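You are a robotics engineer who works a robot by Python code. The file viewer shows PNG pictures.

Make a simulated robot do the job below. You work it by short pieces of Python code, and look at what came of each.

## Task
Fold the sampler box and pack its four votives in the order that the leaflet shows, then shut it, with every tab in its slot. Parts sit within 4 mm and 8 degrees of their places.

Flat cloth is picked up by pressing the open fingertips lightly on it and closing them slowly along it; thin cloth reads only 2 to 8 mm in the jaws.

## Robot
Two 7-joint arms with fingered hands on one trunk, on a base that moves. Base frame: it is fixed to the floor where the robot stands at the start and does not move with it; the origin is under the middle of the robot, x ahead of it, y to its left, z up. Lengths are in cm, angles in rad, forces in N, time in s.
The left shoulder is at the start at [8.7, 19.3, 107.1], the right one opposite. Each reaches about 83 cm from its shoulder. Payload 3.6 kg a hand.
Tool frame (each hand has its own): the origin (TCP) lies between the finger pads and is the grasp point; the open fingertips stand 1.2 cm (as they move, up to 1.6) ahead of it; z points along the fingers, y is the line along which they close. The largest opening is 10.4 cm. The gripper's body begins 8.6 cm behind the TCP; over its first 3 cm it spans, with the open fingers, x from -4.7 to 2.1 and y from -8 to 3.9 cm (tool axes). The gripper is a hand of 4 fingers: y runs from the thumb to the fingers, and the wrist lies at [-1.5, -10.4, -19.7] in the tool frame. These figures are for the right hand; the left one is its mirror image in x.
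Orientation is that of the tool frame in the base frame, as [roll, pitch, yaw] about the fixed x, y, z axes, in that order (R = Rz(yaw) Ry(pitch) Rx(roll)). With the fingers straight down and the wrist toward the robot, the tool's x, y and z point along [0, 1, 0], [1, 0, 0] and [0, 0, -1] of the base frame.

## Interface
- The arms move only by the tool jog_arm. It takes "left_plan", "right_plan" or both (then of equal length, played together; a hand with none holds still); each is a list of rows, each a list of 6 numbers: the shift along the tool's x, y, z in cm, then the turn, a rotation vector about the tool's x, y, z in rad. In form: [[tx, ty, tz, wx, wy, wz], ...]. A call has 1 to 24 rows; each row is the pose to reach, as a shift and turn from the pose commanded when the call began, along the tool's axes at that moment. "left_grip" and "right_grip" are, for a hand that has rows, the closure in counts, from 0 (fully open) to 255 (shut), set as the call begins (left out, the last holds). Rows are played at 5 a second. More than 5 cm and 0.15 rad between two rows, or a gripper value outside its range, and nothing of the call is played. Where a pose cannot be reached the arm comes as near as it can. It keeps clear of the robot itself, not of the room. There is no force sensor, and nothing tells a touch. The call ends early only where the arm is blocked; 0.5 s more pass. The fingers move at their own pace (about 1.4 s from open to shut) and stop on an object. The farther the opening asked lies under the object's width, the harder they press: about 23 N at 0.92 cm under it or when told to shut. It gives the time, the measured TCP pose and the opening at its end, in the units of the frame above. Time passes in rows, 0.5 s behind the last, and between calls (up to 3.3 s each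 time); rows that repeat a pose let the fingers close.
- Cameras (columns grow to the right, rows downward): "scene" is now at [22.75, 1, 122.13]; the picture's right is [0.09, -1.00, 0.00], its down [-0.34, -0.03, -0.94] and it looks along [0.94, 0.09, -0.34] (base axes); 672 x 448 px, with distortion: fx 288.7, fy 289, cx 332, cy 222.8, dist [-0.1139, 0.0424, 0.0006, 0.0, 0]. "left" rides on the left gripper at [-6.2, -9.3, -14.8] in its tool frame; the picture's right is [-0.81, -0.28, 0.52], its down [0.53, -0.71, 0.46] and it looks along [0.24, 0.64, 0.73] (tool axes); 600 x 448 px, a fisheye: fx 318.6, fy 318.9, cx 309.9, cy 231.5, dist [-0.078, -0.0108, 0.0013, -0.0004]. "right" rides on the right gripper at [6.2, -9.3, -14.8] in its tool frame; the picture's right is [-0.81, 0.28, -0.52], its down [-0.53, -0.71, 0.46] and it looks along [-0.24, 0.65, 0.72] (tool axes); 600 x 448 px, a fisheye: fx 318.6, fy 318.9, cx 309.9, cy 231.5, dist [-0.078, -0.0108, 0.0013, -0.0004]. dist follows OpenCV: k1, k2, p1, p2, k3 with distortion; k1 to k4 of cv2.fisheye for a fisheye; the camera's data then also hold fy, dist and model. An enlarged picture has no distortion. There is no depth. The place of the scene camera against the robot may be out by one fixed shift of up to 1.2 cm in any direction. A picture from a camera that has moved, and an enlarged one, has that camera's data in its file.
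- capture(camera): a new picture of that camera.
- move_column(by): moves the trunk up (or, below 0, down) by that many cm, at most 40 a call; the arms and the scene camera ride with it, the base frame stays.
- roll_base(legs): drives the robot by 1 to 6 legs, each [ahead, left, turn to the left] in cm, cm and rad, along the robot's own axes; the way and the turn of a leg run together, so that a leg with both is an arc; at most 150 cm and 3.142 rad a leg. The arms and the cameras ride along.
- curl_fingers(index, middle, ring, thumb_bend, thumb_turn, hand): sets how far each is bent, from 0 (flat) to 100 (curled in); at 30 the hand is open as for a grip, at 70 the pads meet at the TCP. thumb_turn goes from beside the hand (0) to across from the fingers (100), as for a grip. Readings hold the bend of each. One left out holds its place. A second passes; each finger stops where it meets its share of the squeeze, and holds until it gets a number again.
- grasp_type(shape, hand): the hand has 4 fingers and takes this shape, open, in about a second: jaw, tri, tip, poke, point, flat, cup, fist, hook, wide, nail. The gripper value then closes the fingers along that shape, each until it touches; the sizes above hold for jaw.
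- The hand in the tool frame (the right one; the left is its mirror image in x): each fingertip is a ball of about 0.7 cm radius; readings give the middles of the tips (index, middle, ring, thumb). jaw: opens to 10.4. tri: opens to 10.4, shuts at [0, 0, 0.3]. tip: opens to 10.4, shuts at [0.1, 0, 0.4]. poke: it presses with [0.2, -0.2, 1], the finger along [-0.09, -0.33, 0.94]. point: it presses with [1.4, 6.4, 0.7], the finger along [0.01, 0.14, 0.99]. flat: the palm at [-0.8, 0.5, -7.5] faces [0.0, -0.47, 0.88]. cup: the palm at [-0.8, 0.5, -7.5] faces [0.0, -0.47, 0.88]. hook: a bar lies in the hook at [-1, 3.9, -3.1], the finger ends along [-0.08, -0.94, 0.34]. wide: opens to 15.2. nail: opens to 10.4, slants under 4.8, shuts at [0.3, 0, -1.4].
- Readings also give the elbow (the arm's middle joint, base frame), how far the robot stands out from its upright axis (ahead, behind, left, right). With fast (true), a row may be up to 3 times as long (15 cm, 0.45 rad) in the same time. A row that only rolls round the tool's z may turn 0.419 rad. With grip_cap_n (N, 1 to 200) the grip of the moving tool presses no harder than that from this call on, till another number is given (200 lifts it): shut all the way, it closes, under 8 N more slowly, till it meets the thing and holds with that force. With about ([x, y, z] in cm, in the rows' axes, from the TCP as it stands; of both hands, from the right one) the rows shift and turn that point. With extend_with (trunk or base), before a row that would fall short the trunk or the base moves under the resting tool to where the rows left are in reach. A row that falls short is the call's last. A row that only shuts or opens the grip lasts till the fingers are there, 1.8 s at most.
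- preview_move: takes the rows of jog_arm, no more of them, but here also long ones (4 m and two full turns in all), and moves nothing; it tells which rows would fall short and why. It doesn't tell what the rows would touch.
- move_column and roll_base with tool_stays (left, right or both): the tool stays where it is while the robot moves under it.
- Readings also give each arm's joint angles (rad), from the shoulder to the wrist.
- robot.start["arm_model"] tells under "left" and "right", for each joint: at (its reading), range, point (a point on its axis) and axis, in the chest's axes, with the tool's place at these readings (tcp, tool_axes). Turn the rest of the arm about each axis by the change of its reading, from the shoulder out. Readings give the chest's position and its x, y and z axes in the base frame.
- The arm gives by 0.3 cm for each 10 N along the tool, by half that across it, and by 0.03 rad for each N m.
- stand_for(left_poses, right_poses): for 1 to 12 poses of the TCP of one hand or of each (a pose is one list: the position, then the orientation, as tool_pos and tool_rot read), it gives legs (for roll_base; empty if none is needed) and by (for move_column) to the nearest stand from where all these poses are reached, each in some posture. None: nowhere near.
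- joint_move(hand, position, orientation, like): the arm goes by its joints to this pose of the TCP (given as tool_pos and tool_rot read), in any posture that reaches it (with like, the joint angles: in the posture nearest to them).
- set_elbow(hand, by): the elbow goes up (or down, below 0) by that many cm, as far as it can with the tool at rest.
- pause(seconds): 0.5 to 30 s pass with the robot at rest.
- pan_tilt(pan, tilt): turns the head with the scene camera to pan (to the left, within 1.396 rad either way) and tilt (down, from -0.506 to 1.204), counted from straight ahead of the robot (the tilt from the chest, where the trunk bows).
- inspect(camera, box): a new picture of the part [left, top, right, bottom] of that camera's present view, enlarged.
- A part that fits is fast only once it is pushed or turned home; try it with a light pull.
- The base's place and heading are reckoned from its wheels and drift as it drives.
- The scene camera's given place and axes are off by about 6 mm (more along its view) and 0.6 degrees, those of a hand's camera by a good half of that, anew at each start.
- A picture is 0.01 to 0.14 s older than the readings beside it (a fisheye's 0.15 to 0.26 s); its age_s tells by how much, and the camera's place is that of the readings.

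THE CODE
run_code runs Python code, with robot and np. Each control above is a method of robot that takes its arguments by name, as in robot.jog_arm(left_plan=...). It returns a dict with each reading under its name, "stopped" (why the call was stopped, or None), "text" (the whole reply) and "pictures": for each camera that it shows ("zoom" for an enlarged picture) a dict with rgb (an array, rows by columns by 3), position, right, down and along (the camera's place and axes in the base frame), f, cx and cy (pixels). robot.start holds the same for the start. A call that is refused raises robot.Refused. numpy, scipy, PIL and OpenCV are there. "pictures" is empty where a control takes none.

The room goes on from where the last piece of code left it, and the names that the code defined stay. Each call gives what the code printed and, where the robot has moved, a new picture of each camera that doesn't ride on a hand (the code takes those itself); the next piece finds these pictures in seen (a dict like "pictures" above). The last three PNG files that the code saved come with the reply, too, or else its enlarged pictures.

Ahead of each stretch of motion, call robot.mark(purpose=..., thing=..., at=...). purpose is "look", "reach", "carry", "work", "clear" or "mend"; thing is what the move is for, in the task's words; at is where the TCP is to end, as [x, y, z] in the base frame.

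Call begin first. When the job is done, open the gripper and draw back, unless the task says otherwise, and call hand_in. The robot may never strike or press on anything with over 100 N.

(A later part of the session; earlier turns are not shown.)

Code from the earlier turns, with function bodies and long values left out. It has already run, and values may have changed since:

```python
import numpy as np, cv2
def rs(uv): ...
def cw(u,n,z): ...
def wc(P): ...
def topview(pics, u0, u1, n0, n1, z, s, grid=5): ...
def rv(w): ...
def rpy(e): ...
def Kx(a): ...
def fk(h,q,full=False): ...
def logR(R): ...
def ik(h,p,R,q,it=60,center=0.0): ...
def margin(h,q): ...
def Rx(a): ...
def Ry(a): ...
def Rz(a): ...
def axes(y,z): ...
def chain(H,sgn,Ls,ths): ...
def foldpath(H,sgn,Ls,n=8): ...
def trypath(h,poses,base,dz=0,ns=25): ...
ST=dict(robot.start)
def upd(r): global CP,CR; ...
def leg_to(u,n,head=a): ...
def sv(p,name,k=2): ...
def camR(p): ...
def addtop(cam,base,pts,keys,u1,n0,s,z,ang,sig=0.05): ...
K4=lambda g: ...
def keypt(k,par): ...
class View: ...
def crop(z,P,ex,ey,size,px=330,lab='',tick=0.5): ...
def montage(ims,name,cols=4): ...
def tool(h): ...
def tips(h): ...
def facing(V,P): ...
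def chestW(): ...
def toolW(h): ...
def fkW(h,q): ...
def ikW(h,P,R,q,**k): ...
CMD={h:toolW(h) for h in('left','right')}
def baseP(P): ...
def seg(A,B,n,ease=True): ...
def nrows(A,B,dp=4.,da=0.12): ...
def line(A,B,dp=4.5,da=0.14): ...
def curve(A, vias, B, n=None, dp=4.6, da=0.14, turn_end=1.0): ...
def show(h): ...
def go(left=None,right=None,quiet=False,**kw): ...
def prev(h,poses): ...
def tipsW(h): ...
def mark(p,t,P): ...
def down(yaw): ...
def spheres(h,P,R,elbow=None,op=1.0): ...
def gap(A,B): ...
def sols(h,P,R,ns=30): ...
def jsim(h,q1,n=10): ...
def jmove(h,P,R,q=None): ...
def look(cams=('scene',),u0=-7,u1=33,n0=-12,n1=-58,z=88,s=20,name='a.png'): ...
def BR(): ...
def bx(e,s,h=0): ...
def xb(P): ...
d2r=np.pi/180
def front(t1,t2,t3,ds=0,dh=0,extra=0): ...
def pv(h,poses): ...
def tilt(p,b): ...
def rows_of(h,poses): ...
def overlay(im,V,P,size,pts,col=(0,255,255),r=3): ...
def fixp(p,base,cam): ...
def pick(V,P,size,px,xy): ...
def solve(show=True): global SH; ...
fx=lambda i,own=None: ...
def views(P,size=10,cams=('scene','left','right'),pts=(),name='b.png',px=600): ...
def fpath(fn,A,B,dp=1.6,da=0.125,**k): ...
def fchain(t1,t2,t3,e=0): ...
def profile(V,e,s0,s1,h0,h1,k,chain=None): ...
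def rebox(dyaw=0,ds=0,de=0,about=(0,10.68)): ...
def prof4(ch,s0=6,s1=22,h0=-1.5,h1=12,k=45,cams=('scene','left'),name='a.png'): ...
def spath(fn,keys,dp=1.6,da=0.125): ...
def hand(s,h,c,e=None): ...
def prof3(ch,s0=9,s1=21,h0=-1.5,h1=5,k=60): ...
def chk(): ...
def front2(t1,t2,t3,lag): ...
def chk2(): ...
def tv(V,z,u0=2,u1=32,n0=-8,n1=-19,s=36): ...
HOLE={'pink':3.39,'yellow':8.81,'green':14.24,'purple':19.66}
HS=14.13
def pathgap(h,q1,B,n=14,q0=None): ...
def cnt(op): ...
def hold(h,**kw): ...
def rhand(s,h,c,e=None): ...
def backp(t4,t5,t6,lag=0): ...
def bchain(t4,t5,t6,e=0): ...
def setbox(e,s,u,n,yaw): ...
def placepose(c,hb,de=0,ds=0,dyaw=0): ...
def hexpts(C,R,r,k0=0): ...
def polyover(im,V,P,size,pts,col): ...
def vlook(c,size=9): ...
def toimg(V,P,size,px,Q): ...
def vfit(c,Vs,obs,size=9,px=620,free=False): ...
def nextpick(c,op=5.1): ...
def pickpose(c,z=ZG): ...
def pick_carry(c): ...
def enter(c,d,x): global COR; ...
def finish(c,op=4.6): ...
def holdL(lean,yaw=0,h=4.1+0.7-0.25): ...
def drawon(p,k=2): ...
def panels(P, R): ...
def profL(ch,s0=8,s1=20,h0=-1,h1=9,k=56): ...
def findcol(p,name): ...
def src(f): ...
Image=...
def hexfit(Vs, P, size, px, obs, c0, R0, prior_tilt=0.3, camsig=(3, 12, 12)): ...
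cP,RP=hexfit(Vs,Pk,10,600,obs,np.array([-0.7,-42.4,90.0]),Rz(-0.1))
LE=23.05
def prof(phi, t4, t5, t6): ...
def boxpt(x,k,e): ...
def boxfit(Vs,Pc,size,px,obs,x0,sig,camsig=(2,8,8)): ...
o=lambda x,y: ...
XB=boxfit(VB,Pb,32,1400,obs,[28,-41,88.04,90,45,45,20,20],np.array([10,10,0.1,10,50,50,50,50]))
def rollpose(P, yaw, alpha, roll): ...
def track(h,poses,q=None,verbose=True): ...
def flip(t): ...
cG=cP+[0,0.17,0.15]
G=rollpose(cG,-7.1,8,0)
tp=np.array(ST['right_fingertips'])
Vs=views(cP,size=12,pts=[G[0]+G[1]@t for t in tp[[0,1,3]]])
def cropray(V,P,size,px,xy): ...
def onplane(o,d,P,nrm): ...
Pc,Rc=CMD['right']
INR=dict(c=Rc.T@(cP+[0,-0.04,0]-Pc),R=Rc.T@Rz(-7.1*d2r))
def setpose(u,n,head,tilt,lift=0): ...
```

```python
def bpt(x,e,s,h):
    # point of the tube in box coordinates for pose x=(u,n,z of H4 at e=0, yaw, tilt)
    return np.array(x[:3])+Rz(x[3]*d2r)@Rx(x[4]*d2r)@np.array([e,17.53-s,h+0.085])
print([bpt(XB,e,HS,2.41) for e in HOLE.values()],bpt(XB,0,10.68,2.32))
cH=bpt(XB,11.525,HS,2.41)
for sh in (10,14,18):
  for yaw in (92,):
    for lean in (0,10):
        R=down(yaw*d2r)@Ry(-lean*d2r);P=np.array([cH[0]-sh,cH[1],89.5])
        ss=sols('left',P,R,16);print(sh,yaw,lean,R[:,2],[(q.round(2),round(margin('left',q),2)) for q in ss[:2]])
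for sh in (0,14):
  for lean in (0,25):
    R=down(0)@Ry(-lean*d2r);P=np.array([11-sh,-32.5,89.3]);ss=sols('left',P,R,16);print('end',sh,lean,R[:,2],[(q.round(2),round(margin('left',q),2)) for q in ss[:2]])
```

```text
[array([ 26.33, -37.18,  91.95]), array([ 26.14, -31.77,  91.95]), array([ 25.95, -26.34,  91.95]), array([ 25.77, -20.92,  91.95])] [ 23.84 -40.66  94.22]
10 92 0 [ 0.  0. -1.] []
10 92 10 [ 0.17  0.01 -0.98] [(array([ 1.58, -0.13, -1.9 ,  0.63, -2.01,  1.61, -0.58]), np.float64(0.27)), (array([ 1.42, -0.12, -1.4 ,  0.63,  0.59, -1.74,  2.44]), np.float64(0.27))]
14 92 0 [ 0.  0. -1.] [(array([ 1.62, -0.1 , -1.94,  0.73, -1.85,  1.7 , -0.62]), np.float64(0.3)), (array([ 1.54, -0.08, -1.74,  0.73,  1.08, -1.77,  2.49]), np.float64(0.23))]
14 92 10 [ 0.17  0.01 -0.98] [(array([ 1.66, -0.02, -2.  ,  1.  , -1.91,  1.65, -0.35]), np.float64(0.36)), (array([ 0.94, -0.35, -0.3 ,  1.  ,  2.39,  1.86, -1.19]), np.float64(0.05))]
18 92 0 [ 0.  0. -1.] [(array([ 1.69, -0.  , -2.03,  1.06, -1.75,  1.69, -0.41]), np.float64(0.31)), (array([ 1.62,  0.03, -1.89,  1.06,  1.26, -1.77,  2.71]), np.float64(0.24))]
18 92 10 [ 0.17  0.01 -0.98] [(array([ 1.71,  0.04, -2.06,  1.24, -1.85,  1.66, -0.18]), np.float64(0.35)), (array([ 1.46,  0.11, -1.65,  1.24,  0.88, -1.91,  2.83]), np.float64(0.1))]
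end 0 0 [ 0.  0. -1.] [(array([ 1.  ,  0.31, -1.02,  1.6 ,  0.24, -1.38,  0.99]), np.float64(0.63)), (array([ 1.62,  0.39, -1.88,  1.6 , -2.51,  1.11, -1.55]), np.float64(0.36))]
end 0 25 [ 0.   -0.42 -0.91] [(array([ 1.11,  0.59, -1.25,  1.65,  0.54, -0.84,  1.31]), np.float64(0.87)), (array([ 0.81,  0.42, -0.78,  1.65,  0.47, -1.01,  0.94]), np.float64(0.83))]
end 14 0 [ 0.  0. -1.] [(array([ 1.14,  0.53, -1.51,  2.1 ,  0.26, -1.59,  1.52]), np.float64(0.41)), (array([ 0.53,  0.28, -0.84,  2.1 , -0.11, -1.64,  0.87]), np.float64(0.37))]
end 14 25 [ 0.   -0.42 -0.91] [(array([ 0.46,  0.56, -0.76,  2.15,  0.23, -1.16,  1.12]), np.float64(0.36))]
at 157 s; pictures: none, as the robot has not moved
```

```python
XB[2]=88.04
def tubegrip(x,a_=6.0,e=11.525,back=0):
    Rb=Rz(x[3]*d2r)@Rx(x[4]*d2r);R=Rb@axes([0,0,1],[0,-1,0])
    return bpt(x,e,17.53-a_,1.12)-R@[0,-0.05,0.35+back],R
TG=tubegrip(XB);TP=tubegrip(XB,back=4.5);print(TG,TP[0])
PSET=(0.8,-23,18,6)
S1=setpose(*PSET,lift=1.6)
A=CMD['right']
up=(A[0]+[0,0.4,1.8],A[1])
def flipP(t):
    s=t*t*(3-2*t);c0=up[0]+up[1]@INR['c'];c1=S1[0]+S1[1]@INR['c']
    c=c0*(1-s)+c1*s+np.array([1.5,0,0])*np.sin(np.pi*t)+[0,0,5.0*np.sin(np.pi*t)**0.7]
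    R=Rz((-7.1+t*(PSET[2]+7.1))*d2r)@Ry(PSET[3]*t*d2r)@Rx(np.pi*t)@INR['R'].T
    return c-R@INR['c'],R
PR=[up]+[flipP(t) for t in np.linspace(0,1,24)[1:]]
AL=CMD['left'];PL=curve(AL,[AL[0]+[0,0,7],TP[0]+[-5,0,4]],TP,n=12);PL=PL+[PL[-1]]*(len(PR)-len(PL))
print(max(np.linalg.norm(logR(p[1].T@q[1])) for p,q in zip(PR,PR[1:])),max(np.linalg.norm(logR(p[1].T@q[1])) for p,q in zip([AL]+PL,PL)))
ql=track('left',PL);qr=track('right',PR)
def SP(h,q,op):
    P,R,pts=fkW(h,q);return spheres(h,P,R,pts[3],op)
print([gap(SP('left',a_,0.45),SP('right',b_,0.35)) for a_,b_ in zip(ql,qr)][::2])
def cgap(S):
    return round((np.linalg.norm(np.maximum(0,np.c_[-1.4-S[:,0],S[:,2]-87.95,S[:,1]-1.5,-42.8-S[:,1]]),axis=1)-S[:,3]).min(),1)
def tri_s(p): return np.delete(spheres('right',*p,None,0.35),[4,5,7,8],0)
print([cgap(tri_s(p)) for p in PR],[cgap(spheres('left',*p,None,0.45)) for p in PL[:12]])
print(pv('right',PR),pv('left',PL[:12]))
```

```text
(array([ 23.04, -29.16,  93.26]), array([[-0.03,  0.68,  0.74],
       [ 1.  ,  0.02,  0.03],
       [ 0.  ,  0.74, -0.68]])) [ 19.72 -29.27  96.3 ]
0.13794262408897578 0.11013109022588856
max err 0.0 min margin 0.57 max step 0.14 end q [ 0.77  0.31 -0.89  1.57 -0.8  -0.9   1.38]
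max err 0.0 min margin 0.19 max step 0.3 end q [ 0.37 -0.2  -1.1   1.35  1.77  1.45 -0.18]
[(np.float64(7.7), 10, 5), (np.float64(7.9), 10, 5), (np.float64(7.6), 11, 5), (np.float64(4.5), 16, 8), (np.float64(-0.2), 16, 5), (np.float64(-1.6), 16, 5), (np.float64(-2.1), 17, 1), (np.float64(-3.2), 17, 1), (np.float64(-3.4), 17, 1), (np.float64(-2.7), 20, 16), (np.float64(-4.9), 20, 16), (np.float64(-5.6), 20, 16)]
[np.float64(2.6), np.float64(4.2), np.float64(4.4), np.float64(4.3), np.float64(4.3), np.float64(4.4), np.float64(4.4), np.float64(4.5), np.float64(4.5), np.float64(4.5), np.float64(4.5), np.float64(4.5), np.float64(4.6), np.float64(4.7), np.float64(4.8), np.float64(4.8), np.float64(4.8), np.float64(4.8), np.float64(4.7), np.float64(4.6), np.float64(4.5), np.float64(4.3), np.float64(3.9), np.float64(3.0)] [np.float64(0.6), np.float64(2.4), np.float64(4.3), np.float64(5.4), np.float64(6.4), np.float64(7.1), np.float64(7.4), np.float64(7.4), np.float64(7.1), np.float64(6.5), np.float64(5.8), np.float64(5.1)]
every row is in reach every row is in reach
at 157 s; pictures: scene
```

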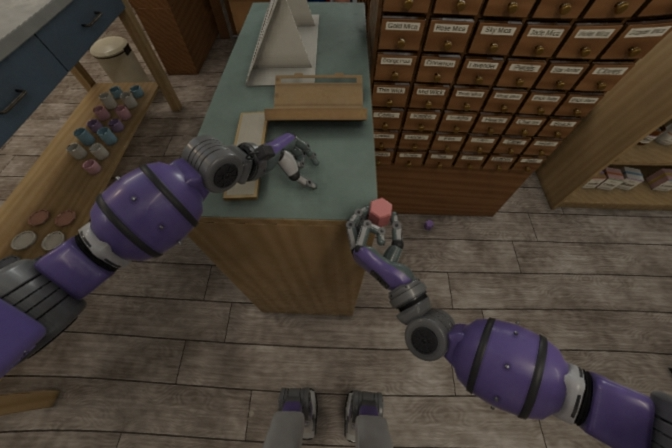

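```python
def vpose(c,head,tilt=0,roll=180):
    R=Rz(head*d2r)@Ry(tilt*d2r)@Rx(roll*d2r)@INR['R'].T;return np.array(c,float)-R@INR['c'],R
A=CMD['right'];up=(A[0]+[0,0.2,1.8],A[1]);c0=up[0]+up[1]@INR['c'];c1=np.array([-5,-51,98.0])
def flipP(t):
    s=1-(1-t)**2;c=c0+(c1-c0)*np.array([t,t,s]);return vpose(c,-7.1+t*22,0,180*t)
PR=[up]+[flipP(t) for t in np.linspace(0,1,24)[1:]]
PL=curve(AL,[AL[0]+[0,3,7],TP[0]+[-5,3,4]],TP,n=20);PL=PL+[PL[-1]]*(len(PR)-len(PL))
ql=track('left',PL);qr=track('right',PR)
g=[gap(SP('left',a_,0.45),SP('right',b_,0.35))[0] for a_,b_ in zip(ql,qr)];print(np.array(g))
print(np.array([cgap(tri_s(p)) for p in PR]))
t1,t2=pv('right',PR),pv('left',PL);print(t1,t2)
if min(g)>2.5 and 'every' in t1 and 'every' in t2:
    mark('mend','pink votive and the sampler box',PR[-1][0])
    go(left=PL,right=PR);print(ST['right_fingertips'],ST['left_fingertips'])
    Vs=views(c1,size=12,cams=('scene','right'),name='a.png')
    Vb=views([24,-29,93],size=30,cams=('scene','left','right'),px=660,pts=[bpt(XB,e,s,h) for e in (0,LE) for s,h in((10.6,-0.17),(10.6,2.41),(17.53,0))])
```

```text
max err 0.0 min margin 0.56 max step 0.09 end q [ 0.76  0.31 -0.89  1.57 -0.8  -0.89  1.38]
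max err 0.0 min margin 0.28 max step 0.32 end q [-0.22  0.35 -0.53  2.23  1.77  1.03 -0.23]
[ 8.1  9.1 10.2 11.3 12.6 13.9 14.  14.1 14.2 14.3 14.5 14.4 14.1 13.6 13.2 13.  12.4 11.6 10.9 10.6 10.8 11.1 11.4 11.7]
[ 2.6  3.5  4.4  4.7  5.   5.2  5.4  5.6  5.7  6.   6.2  6.4  6.7  7.1  7.5  7.9  8.2  8.7  9.1  9.6 10.1 10.6 11.1 11.6]
every row is in reach every row is in reach
["left joints allow a turn about the tool's z of: [1.92, -1.396]", "right joints allow a turn about the tool's z of: [0.873, -3.491]"]
left tcp [ 19.7  -29.17  96.23] off [-0.02  0.1  -0.07] rot off deg [-0.11 -0.04 -0.19] open 4.62 q [ 0.68  0.25 -0.76  1.57 -0.84 -0.82  1.29]
right tcp [ -5.22 -51.45  98.01] off [ 0.13 -0.14  0.1 ] rot off deg [-0.15 -0.09 -0.32] open 3.45 q [ 0.18  0.71 -1.04  2.23  1.94  1.55 -0.07]
[[0.84, 2.28, 0.38], [-0.96, 2.33, 0.38], [-2.53, -0.49, -6.69], [-0.06, -2.73, 0.28]] [[-0.02, 3.0, 0.44], [0.85, -0.3, -4.72], [2.49, -0.7, -5.61], [0.05, -3.09, 0.24]]
at 162 s; pictures: scene, a.png, b.png
```

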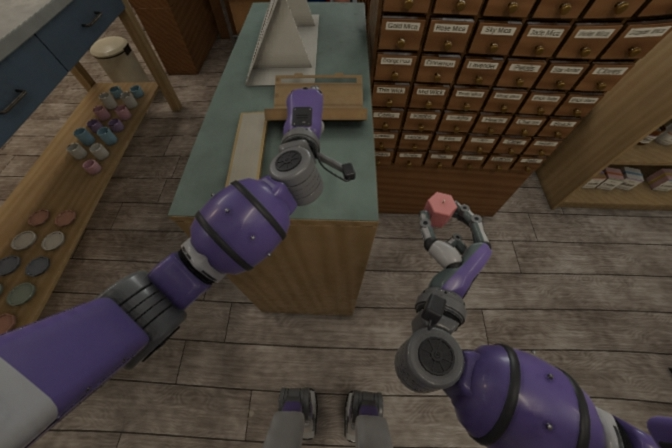

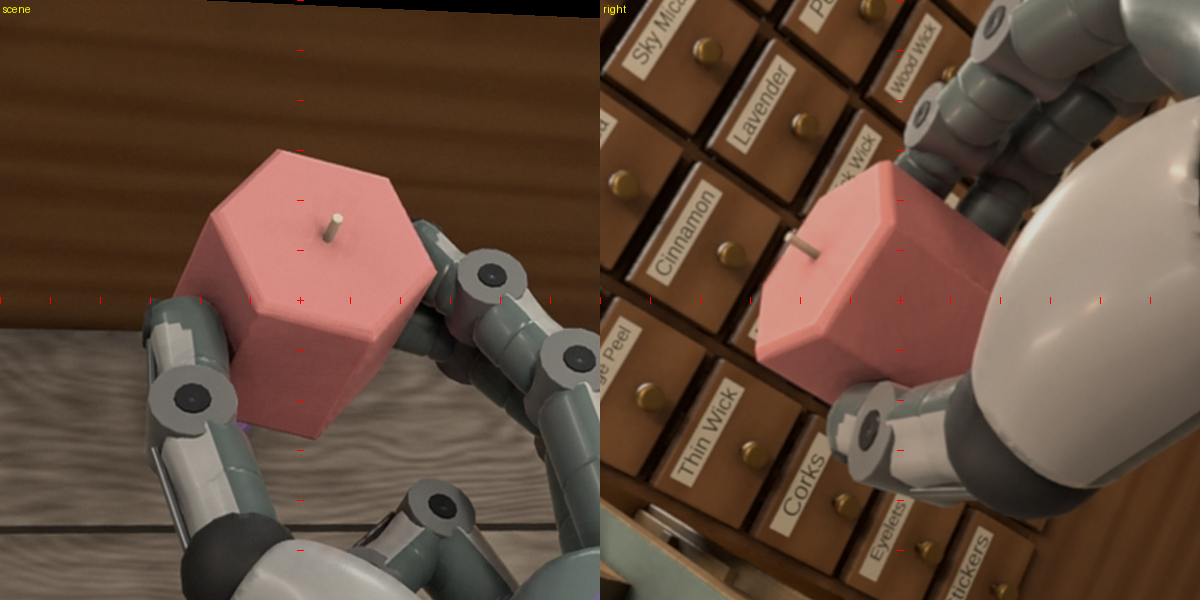

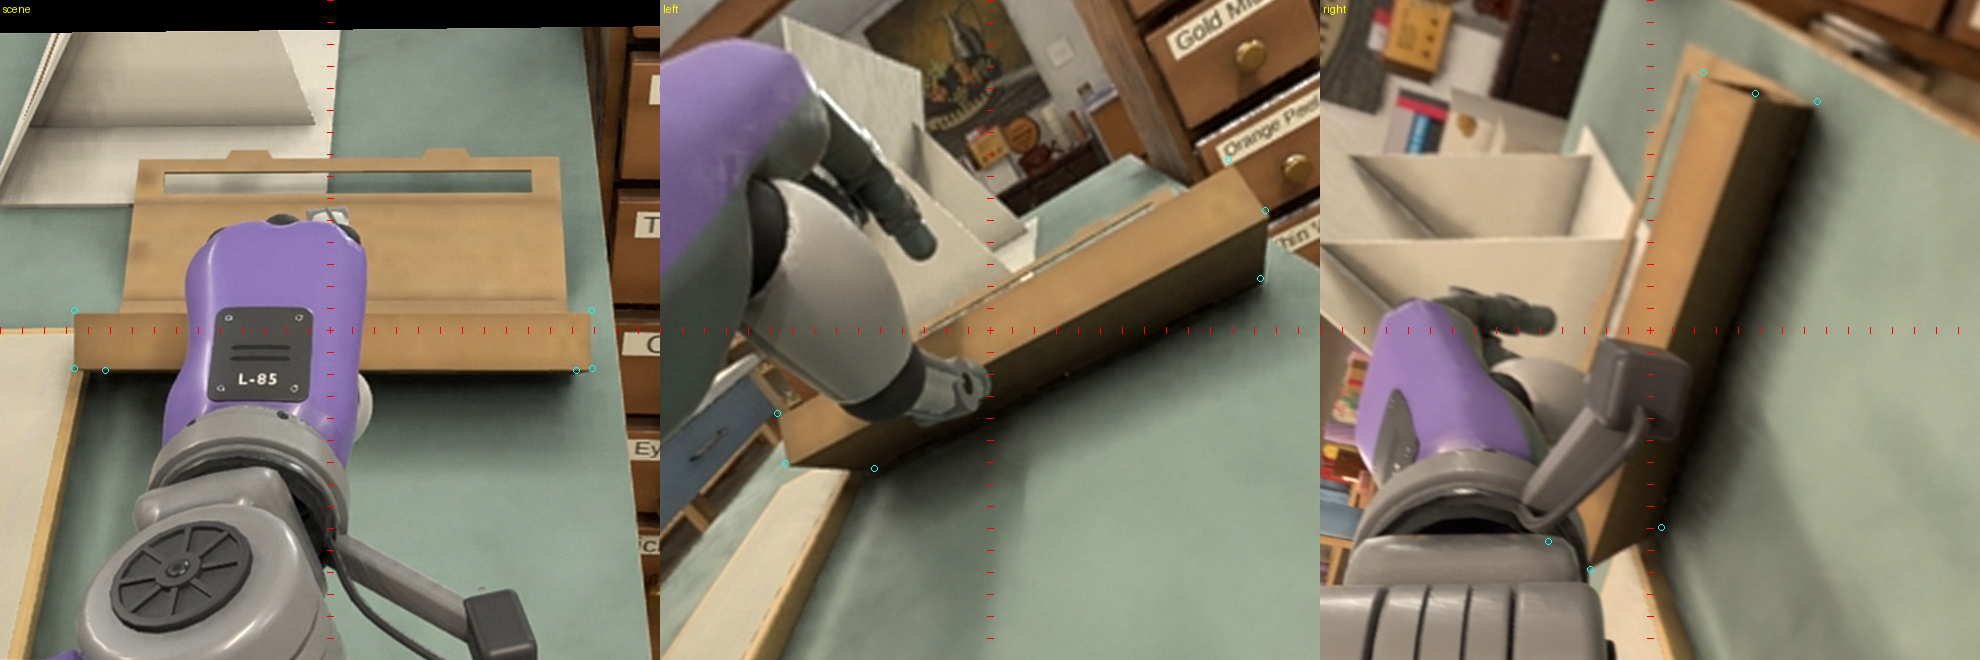

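```python
XB[2]=87.9
def bright(im,k=None):
    a_=np.asarray(im).astype(float)/255;return Image.fromarray((np.clip(a_**0.5,0,1)*255).astype(np.uint8))
VL=View('left');VR=View('right');ims=[]
for e in (3.5,11.5,19.5):
    P=cw(*bpt(XB,e,16.77,-0.17));ims.append(bright(crop([VL.zoom(P,50)],P,*facing(VL,P),7,600,'left e=%g'%e,1)))
P=cw(*bpt(XB,0,14.5,1));ims.append(bright(crop([VR.zoom(P,50)],P,*facing(VR,P),10,600,'right',1)))
P=cw(*bpt(XB,6,16,0));ims.append(bright(crop([VR.zoom(P,50)],P,*facing(VR,P),12,600,'right',1)))
P=cw(*bpt(XB,17,16,0));ims.append(bright(crop([VR.zoom(P,50)],P,*facing(VR,P),12,600,'right',1)))
montage(ims,'a.png',3)
sv(VR.raw,'b.png');sv(VL.raw,'c.png')
for V in (View('scene'),VL,VR):print(V.cam,findcol(V.p,'yellow'))
```

```text
scene []
left []
right [((np.float64(378.0), np.float64(69.0)), 19, array([ 341., -670.,    2.]))]
at 162 s; pictures: a.png, b.png, c.png
```

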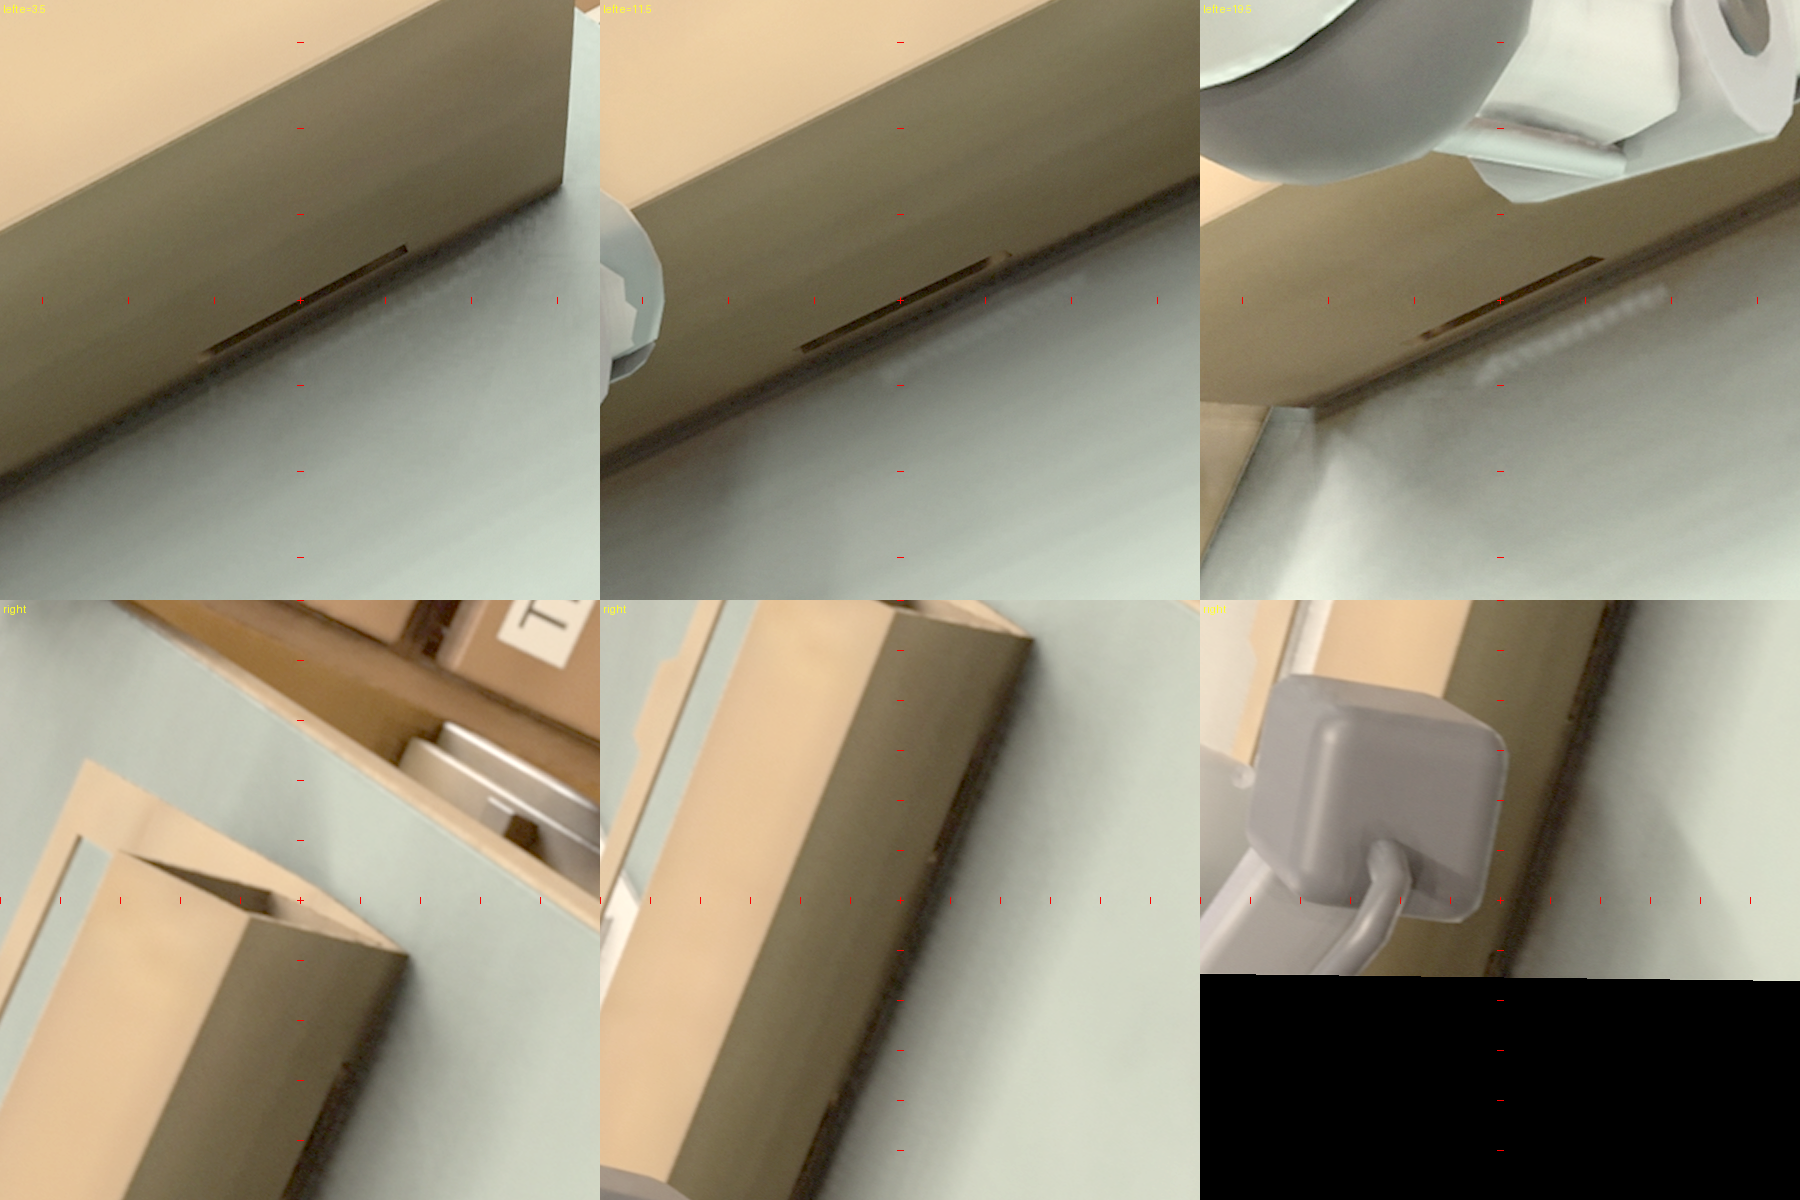

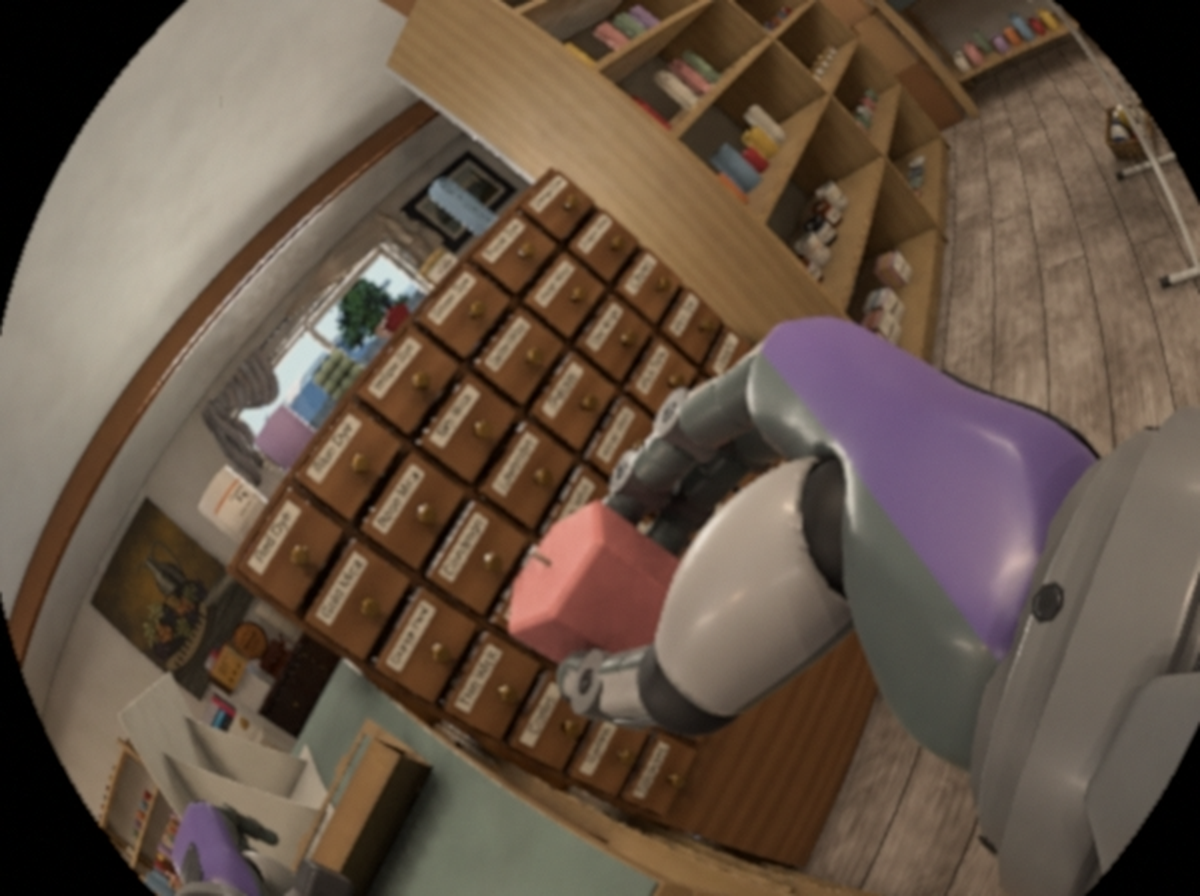

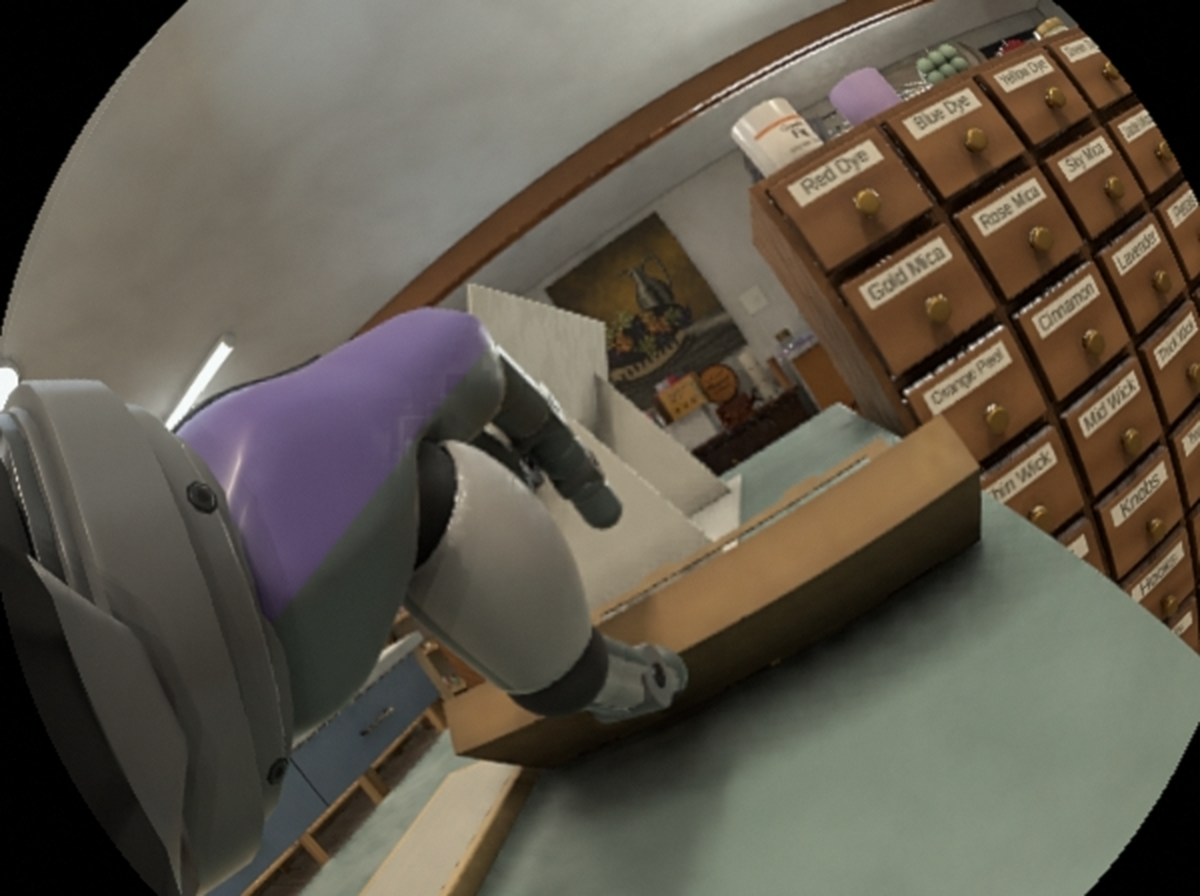

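```python
TG=tubegrip(XB,a_=5.8)
mark('mend','sampler box',TG[0])
go(left=seg(CMD['left'],TG,4))
def tob(x,P):
    d=(np.array(P)-x[:3])@(Rz(x[3]*d2r)@Rx(x[4]*d2r));return np.stack([d[...,0],17.53-d[...,1],d[...,2]-0.085],-1)
print(tob(XB,tipsW('left')))
hold('left',left_grip=255,grip_cap_n=7);print(tob(XB,tipsW('left')))
Vb=views([24,-29,93],size=30,cams=('scene','left','right'),px=660,pts=[bpt(XB,e,s,h) for e in (0,LE) for s,h in((10.6,-0.17),(10.6,2.41),(17.53,0))])
```

```text
["left joints allow a turn about the tool's z of: [5.76, -1.571]"]
left tcp [ 23.12 -29.07  93.08] off [-0.06  0.08  0.1 ] rot off deg [-0.05 -0.21 -0.02] open 4.62 q [ 0.74  0.18 -0.75  1.31 -0.98 -0.69  1.45]
[[11.59 11.7   4.2 ]
 [12.46  6.55  0.88]
 [14.1   5.67  0.48]
 [11.65 11.52 -1.89]]
left tcp [ 23.09 -29.04  93.09] off [-0.1   0.11  0.11] rot off deg [-0.05 -0.09 -0.19] open 2.32 q [ 0.74  0.18 -0.75  1.32 -0.97 -0.69  1.45]
[[-0.03, 1.85, 0.38], [0.76, -0.32, -5.3], [2.56, -0.7, -6.06], [0.02, -1.87, 0.22]] 165.1
[[11.6  11.62  3.04]
 [12.41  5.94  0.86]
 [14.22  5.19  0.48]
 [11.66 11.46 -0.68]]
at 165 s; pictures: scene, b.png
```

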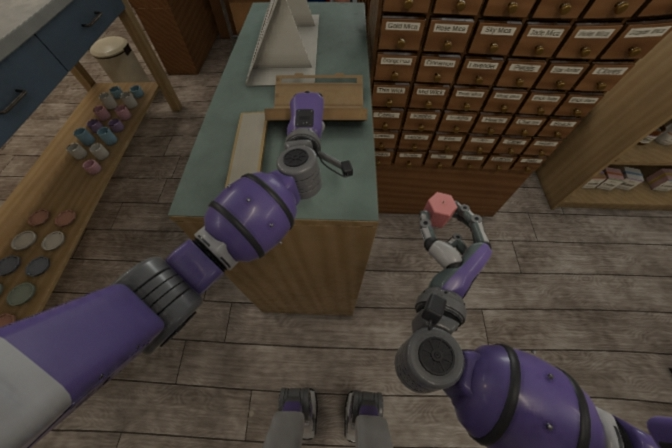

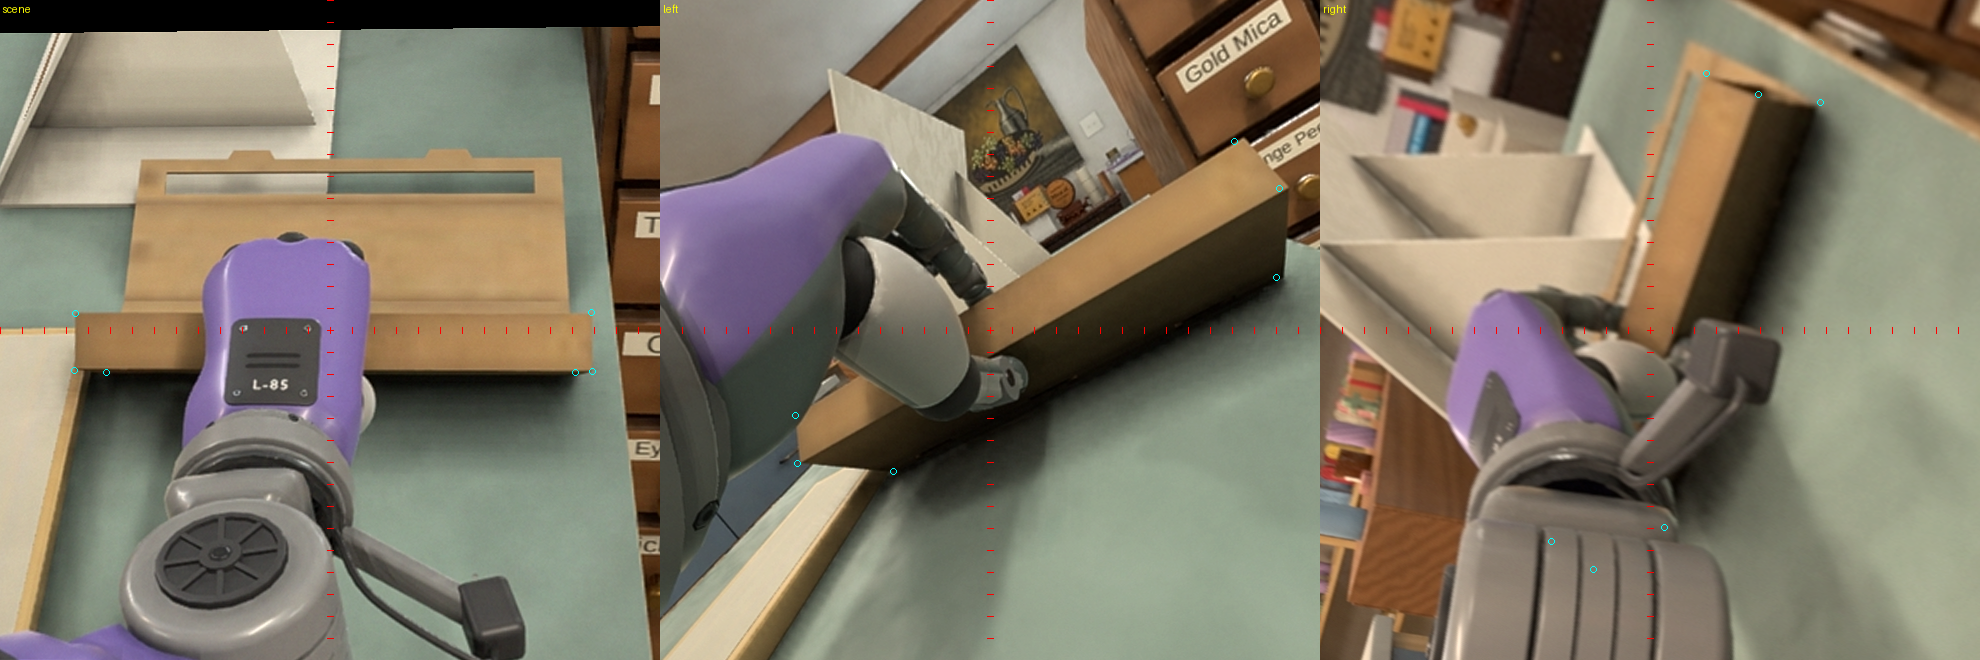

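```python
XT=np.array([1.0,-35.5,XB[2],0,*XB[4:]])
g0=bpt(XB,11.525,11.73,1.12);g1=bpt(XT,11.525,11.73,1.12);print(g0,g1)
def carryX(t):
    s=0.5*t+0.5*(0.5-0.5*np.cos(np.pi*t));r_=np.clip((s-0.08)/0.92,0,1)
    x=XB.copy();x[3]=XB[3]*(1-r_);k=1-(1-s)**1.6
    g=g0+(g1-g0)*k+[0,0,0.45*min(1,8*t,8*(1-t))];x[:3]+=g-bpt(x,11.525,11.73,1.12);return x
XS=[carryX(t) for t in np.linspace(0,1,21)[1:]]
PL=[tubegrip(x,a_=5.8) for x in XS]
print('max u',max(boxpt(x,'F',e)[0] for x in XS for e in(0,LE)),'max n',max(boxpt(x,'H4',e)[1] for x in XS for e in(0,LE)))
ql=track('left',PL);Br=SP('right',np.array(ST['right_joint angles']),0.35)
print(min(gap(SP('left',q,0.25),Br)[0] for q in ql),min(cgap(SP('left',q,0.25)) for q in ql),min(SP('left',q,0.25)[12:,2].min() for q in ql));t1=pv('left',PL);print(t1)
if 'every' in t1:
    mark('mend','sampler box',PL[-1][0])
    go(left=PL);print(ST['left_fingertips'])
    Vb=views([12,-37,91],size=34,cams=('scene','left','right'),px=660,pts=[bpt(XT,e,s,h) for e in (0,LE) for s,h in((10.6,-0.17),(10.6,2.41),(17.53,0))]+[boxpt(XT,k,e) for e in(0,LE) for k in('H5','F')])
```

```text
[ 23.41 -29.14  92.71] [ 12.52 -32.04  92.71]
max u 40.882422572831864 max n -17.635676314799987
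max err 0.0 min margin 0.19 max step 0.33 end q [ 1.29  0.19 -1.17  0.22 -0.47  1.51  1.11]
12.9 2.6 95.69826256437103
every row is in reach
["left joints allow a turn about the tool's z of: [0.0, -2.269]"]
left tcp [ 12.43 -31.77  93.09] off [-0.1   0.05  0.11] rot off deg [ 0.02 -0.17  0.05] open 2.26 q [ 1.23  0.23 -0.94  0.35 -0.7   1.47  1.17]
[[-0.03, 1.85, 0.38], [0.78, -0.23, -5.79], [2.51, -0.46, -6.57], [0.02, -1.87, 0.22]]
at 170 s; pictures: scene, b.png
```

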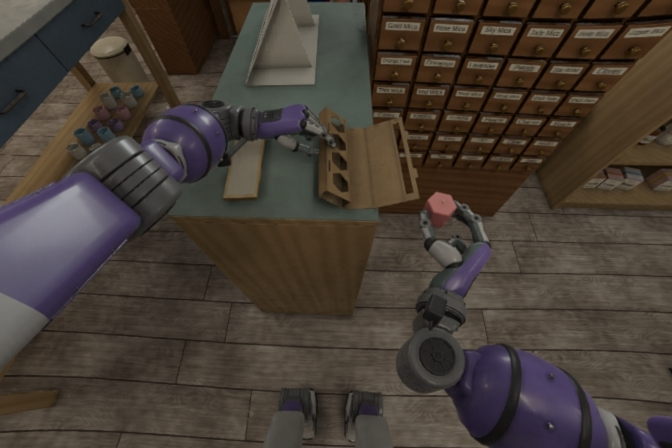

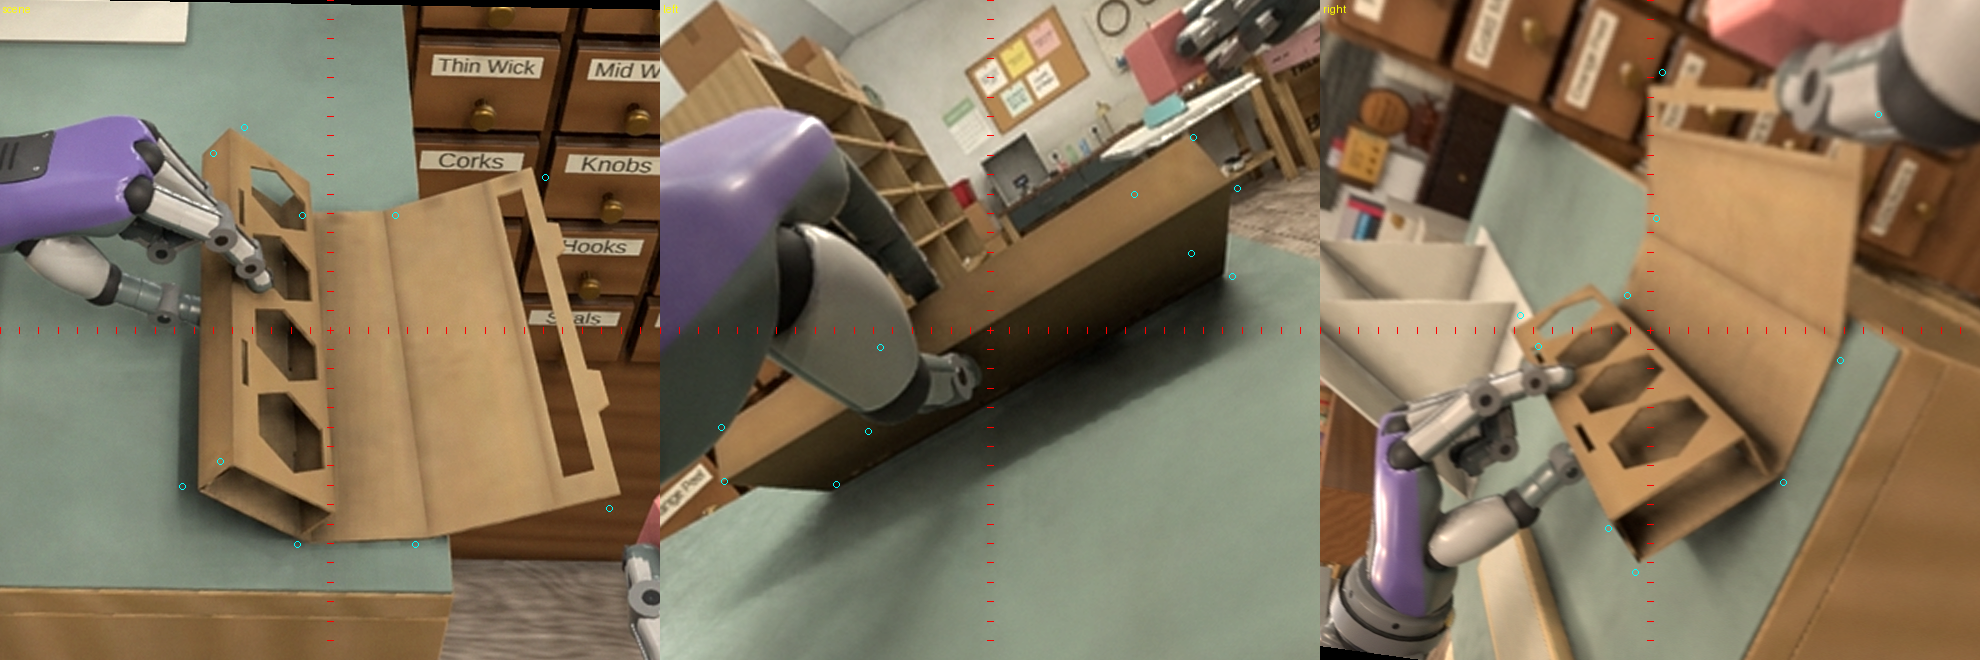

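```python
XT2=XT.copy();XT2[3]=2.5;XT2[:3]+=bpt(XT,11.525,11.73,1.12)-bpt(XT2,11.525,11.73,1.12);XT2[2]=88.0
IDX=np.array([-0.02,3.0,0.44])
def tipdown(phi,pitch,s,h,yaw=0):
    x=XT2.copy();x[4]=phi;R=Rz(yaw*d2r)@Rx(pitch*d2r)@axes([0,0,1],[0,-1,0]);return bpt(x,11.55,s,h)-R@IDX,R
keys=[(42.6,42.6,11.62,4.2,0),(42,52,11.3,3.3,2),(30,65,11.6,3.18,6),(15,75,11.95,3.18,12),(0.5,83,12.3,3.2,18)]
PL=spath(tipdown,keys,dp=1.2,da=0.1);print(len(PL),CMD['left'][0],tipdown(*keys[0])[0])
print(np.array([tob(np.r_[XT2[:4],k[0]],tipdown(*k)[0]+tipdown(*k)[1]@[0.05,-3.09,0.24]) for k in keys]))
UPL=(PL[-1][0]+[0,0.3,2.2],PL[-1][1])
HC=np.array([0.5,-31,100.5]);HEAD=12
HR=vpose(HC,HEAD);RL=down((HEAD-30)*d2r);HLp=(HC+[0,0,2.05+3.0],RL)
P2=curve(UPL,[UPL[0]+[0,2,9],HLp[0]+[1,3,3]],HLp)
ql=track('left',PL+[UPL]+P2);print(np.array(ql)[::3])
print(pv('left',PL+[UPL]),pv('left',PL[1::2]+[UPL]+P2))
print(min(cgap(SP('left',q,0.45)) for q in ql))
```

```text
15 [ 12.52 -31.82  92.98] [ 12.66 -31.69  93.24]
[[11.81 11.43 -1.89]
 [11.66 10.05 -2.66]
 [11.28  7.95 -1.69]
 [10.64  6.64  0.33]
 [10.    6.44  2.61]]
max err 0.611 min margin 0.0 max step 0.81 end q [ 0.69 -0.1  -0.34  2.26 -2.86  2.01  3.  ]
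[[ 1.21  0.35 -1.04  0.61 -0.68  1.31  1.29]
 [ 1.26  0.51 -1.21  0.92 -0.74  1.06  1.49]
 [ 1.3   0.57 -1.29  1.07 -0.85  0.94  1.66]
 [ 1.35  0.62 -1.37  1.2  -0.99  0.83  1.87]
 [ 1.4   0.65 -1.45  1.28 -1.15  0.75  2.1 ]
 [ 1.47  0.68 -1.5   1.37 -1.27  0.75  2.31]
 [ 1.45  0.81 -1.3   1.73 -1.75  0.87  3.  ]
 [ 0.77  0.   -0.18  2.13 -2.77  1.95  3.  ]
 [ 0.69 -0.1  -0.34  2.26 -2.86  2.01  3.  ]]
every row is in reach fall short: row 15, 16, 17 (row 15: joint 5, 6, 7 at its end (1 is at the shoulder); short by 1.0 cm and 0.07 rad
2.1
at 170 s; pictures: scene
```

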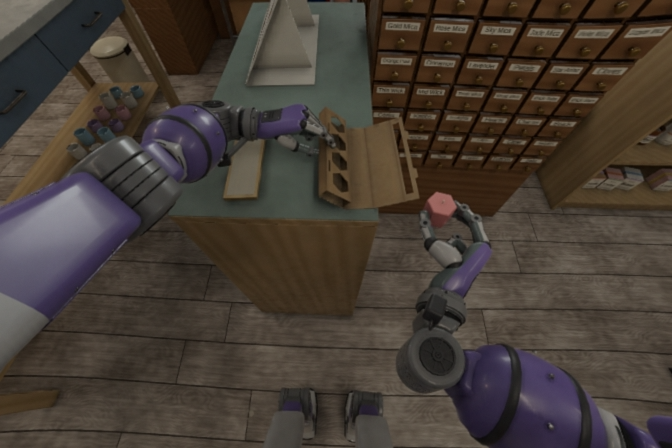

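```python
mark('mend','sampler box',PL[-1][0])
hold('left',left_grip=cnt(4.6),grip_cap_n=9)
IDX=np.array(ST['left_fingertips'][0])
PL=spath(tipdown,keys,dp=1.2,da=0.1)
go(left=PL);print(ST['left_fingertips'],tipsW('left'))
XF=XT2.copy();XF[4]=0
Vb=views([12,-34,92],size=30,cams=('scene','left','right'),px=660,pts=[bpt(XF,e,s,h) for e in (0,LE) for s,h in((10.6,-0.17),(10.6,2.41),(17.53,0))]+[boxpt(XF,k,e) for e in(0,LE) for k in('H5','F')])
```

```text
left tcp [ 12.43 -31.77  93.05] off [-0.1   0.05  0.07] rot off deg [ 0.25 -0.17  0.05] open 4.62 q [ 1.23  0.23 -0.94  0.35 -0.71  1.46  1.18]
[[-0.04, 3.01, 0.38], [0.9, -0.47, -4.83], [2.53, -0.68, -5.56], [-0.04, -3.08, 0.36]] 171.1
["left joints allow a turn about the tool's z of: [1.047, -0.175]"]
left tcp [ 11.58 -27.38  91.33] off [ 0.01  0.02 -0.01] rot off deg [-0.1  -0.15 -0.01] open 4.66 q [ 1.38  0.65 -1.41  1.33 -1.33  0.76  2.29]
[[-0.04, 3.01, 0.38], [0.9, -0.47, -4.83], [2.53, -0.68, -5.56], [-0.04, -3.08, 0.36]] [[ 12.48 -30.28  91.33]
 [ 12.1  -26.09  96.07]
 [ 13.55 -25.3   96.77]
 [ 10.61 -24.53  90.59]]
at 175 s; pictures: scene, b.png
```

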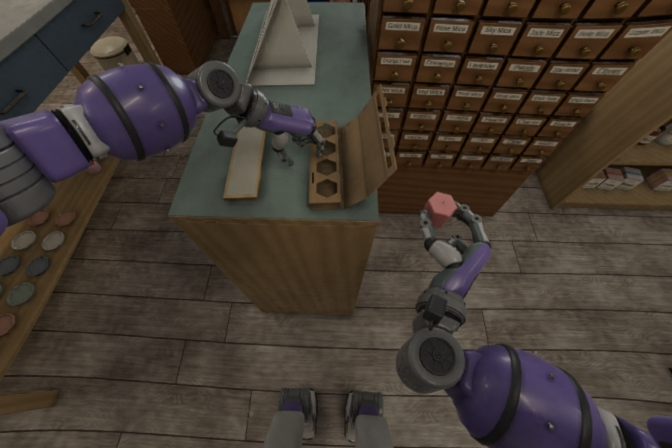

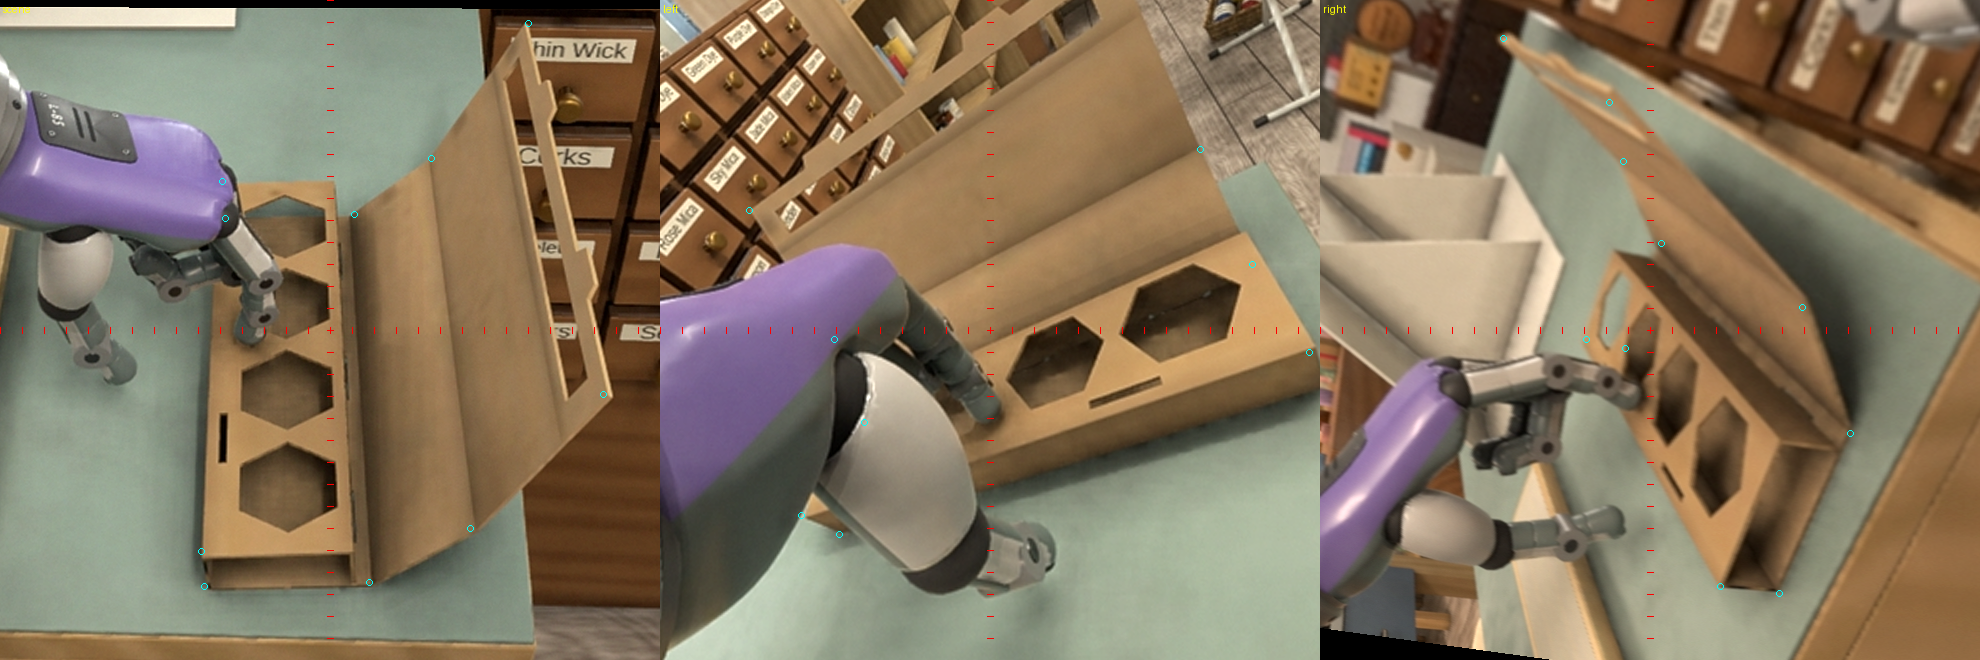

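```python
A=CMD['left'];UPL=(A[0]+[-0.5,2.0,4.5],A[1])
mark('clear','sampler box',UPL[0])
go(left=seg(A,(A[0]+[0,0.1,1.0],A[1]),2)+seg((A[0]+[0,0.1,1.0],A[1]),UPL,2))
Vb=views([12,-34,92],size=30,cams=('scene','left','right'),px=660,pts=[bpt(XF,e,s,h) for e in (0,LE) for s,h in((10.6,-0.17),(10.6,2.41),(17.53,0))]+[boxpt(XF,k,e) for e in(0,LE) for k in('H5','F')])
```

```text
["left joints allow a turn about the tool's z of: [1.396, -0.349]"]
left tcp [ 11.13 -25.37  95.83] off [ 0.06  0.03 -0.01] rot off deg [-0.15 -0.17 -0.01] open 4.61 q [ 1.44  0.73 -1.4   1.44 -1.32  0.82  2.35]
at 176 s; pictures: scene, b.png
```

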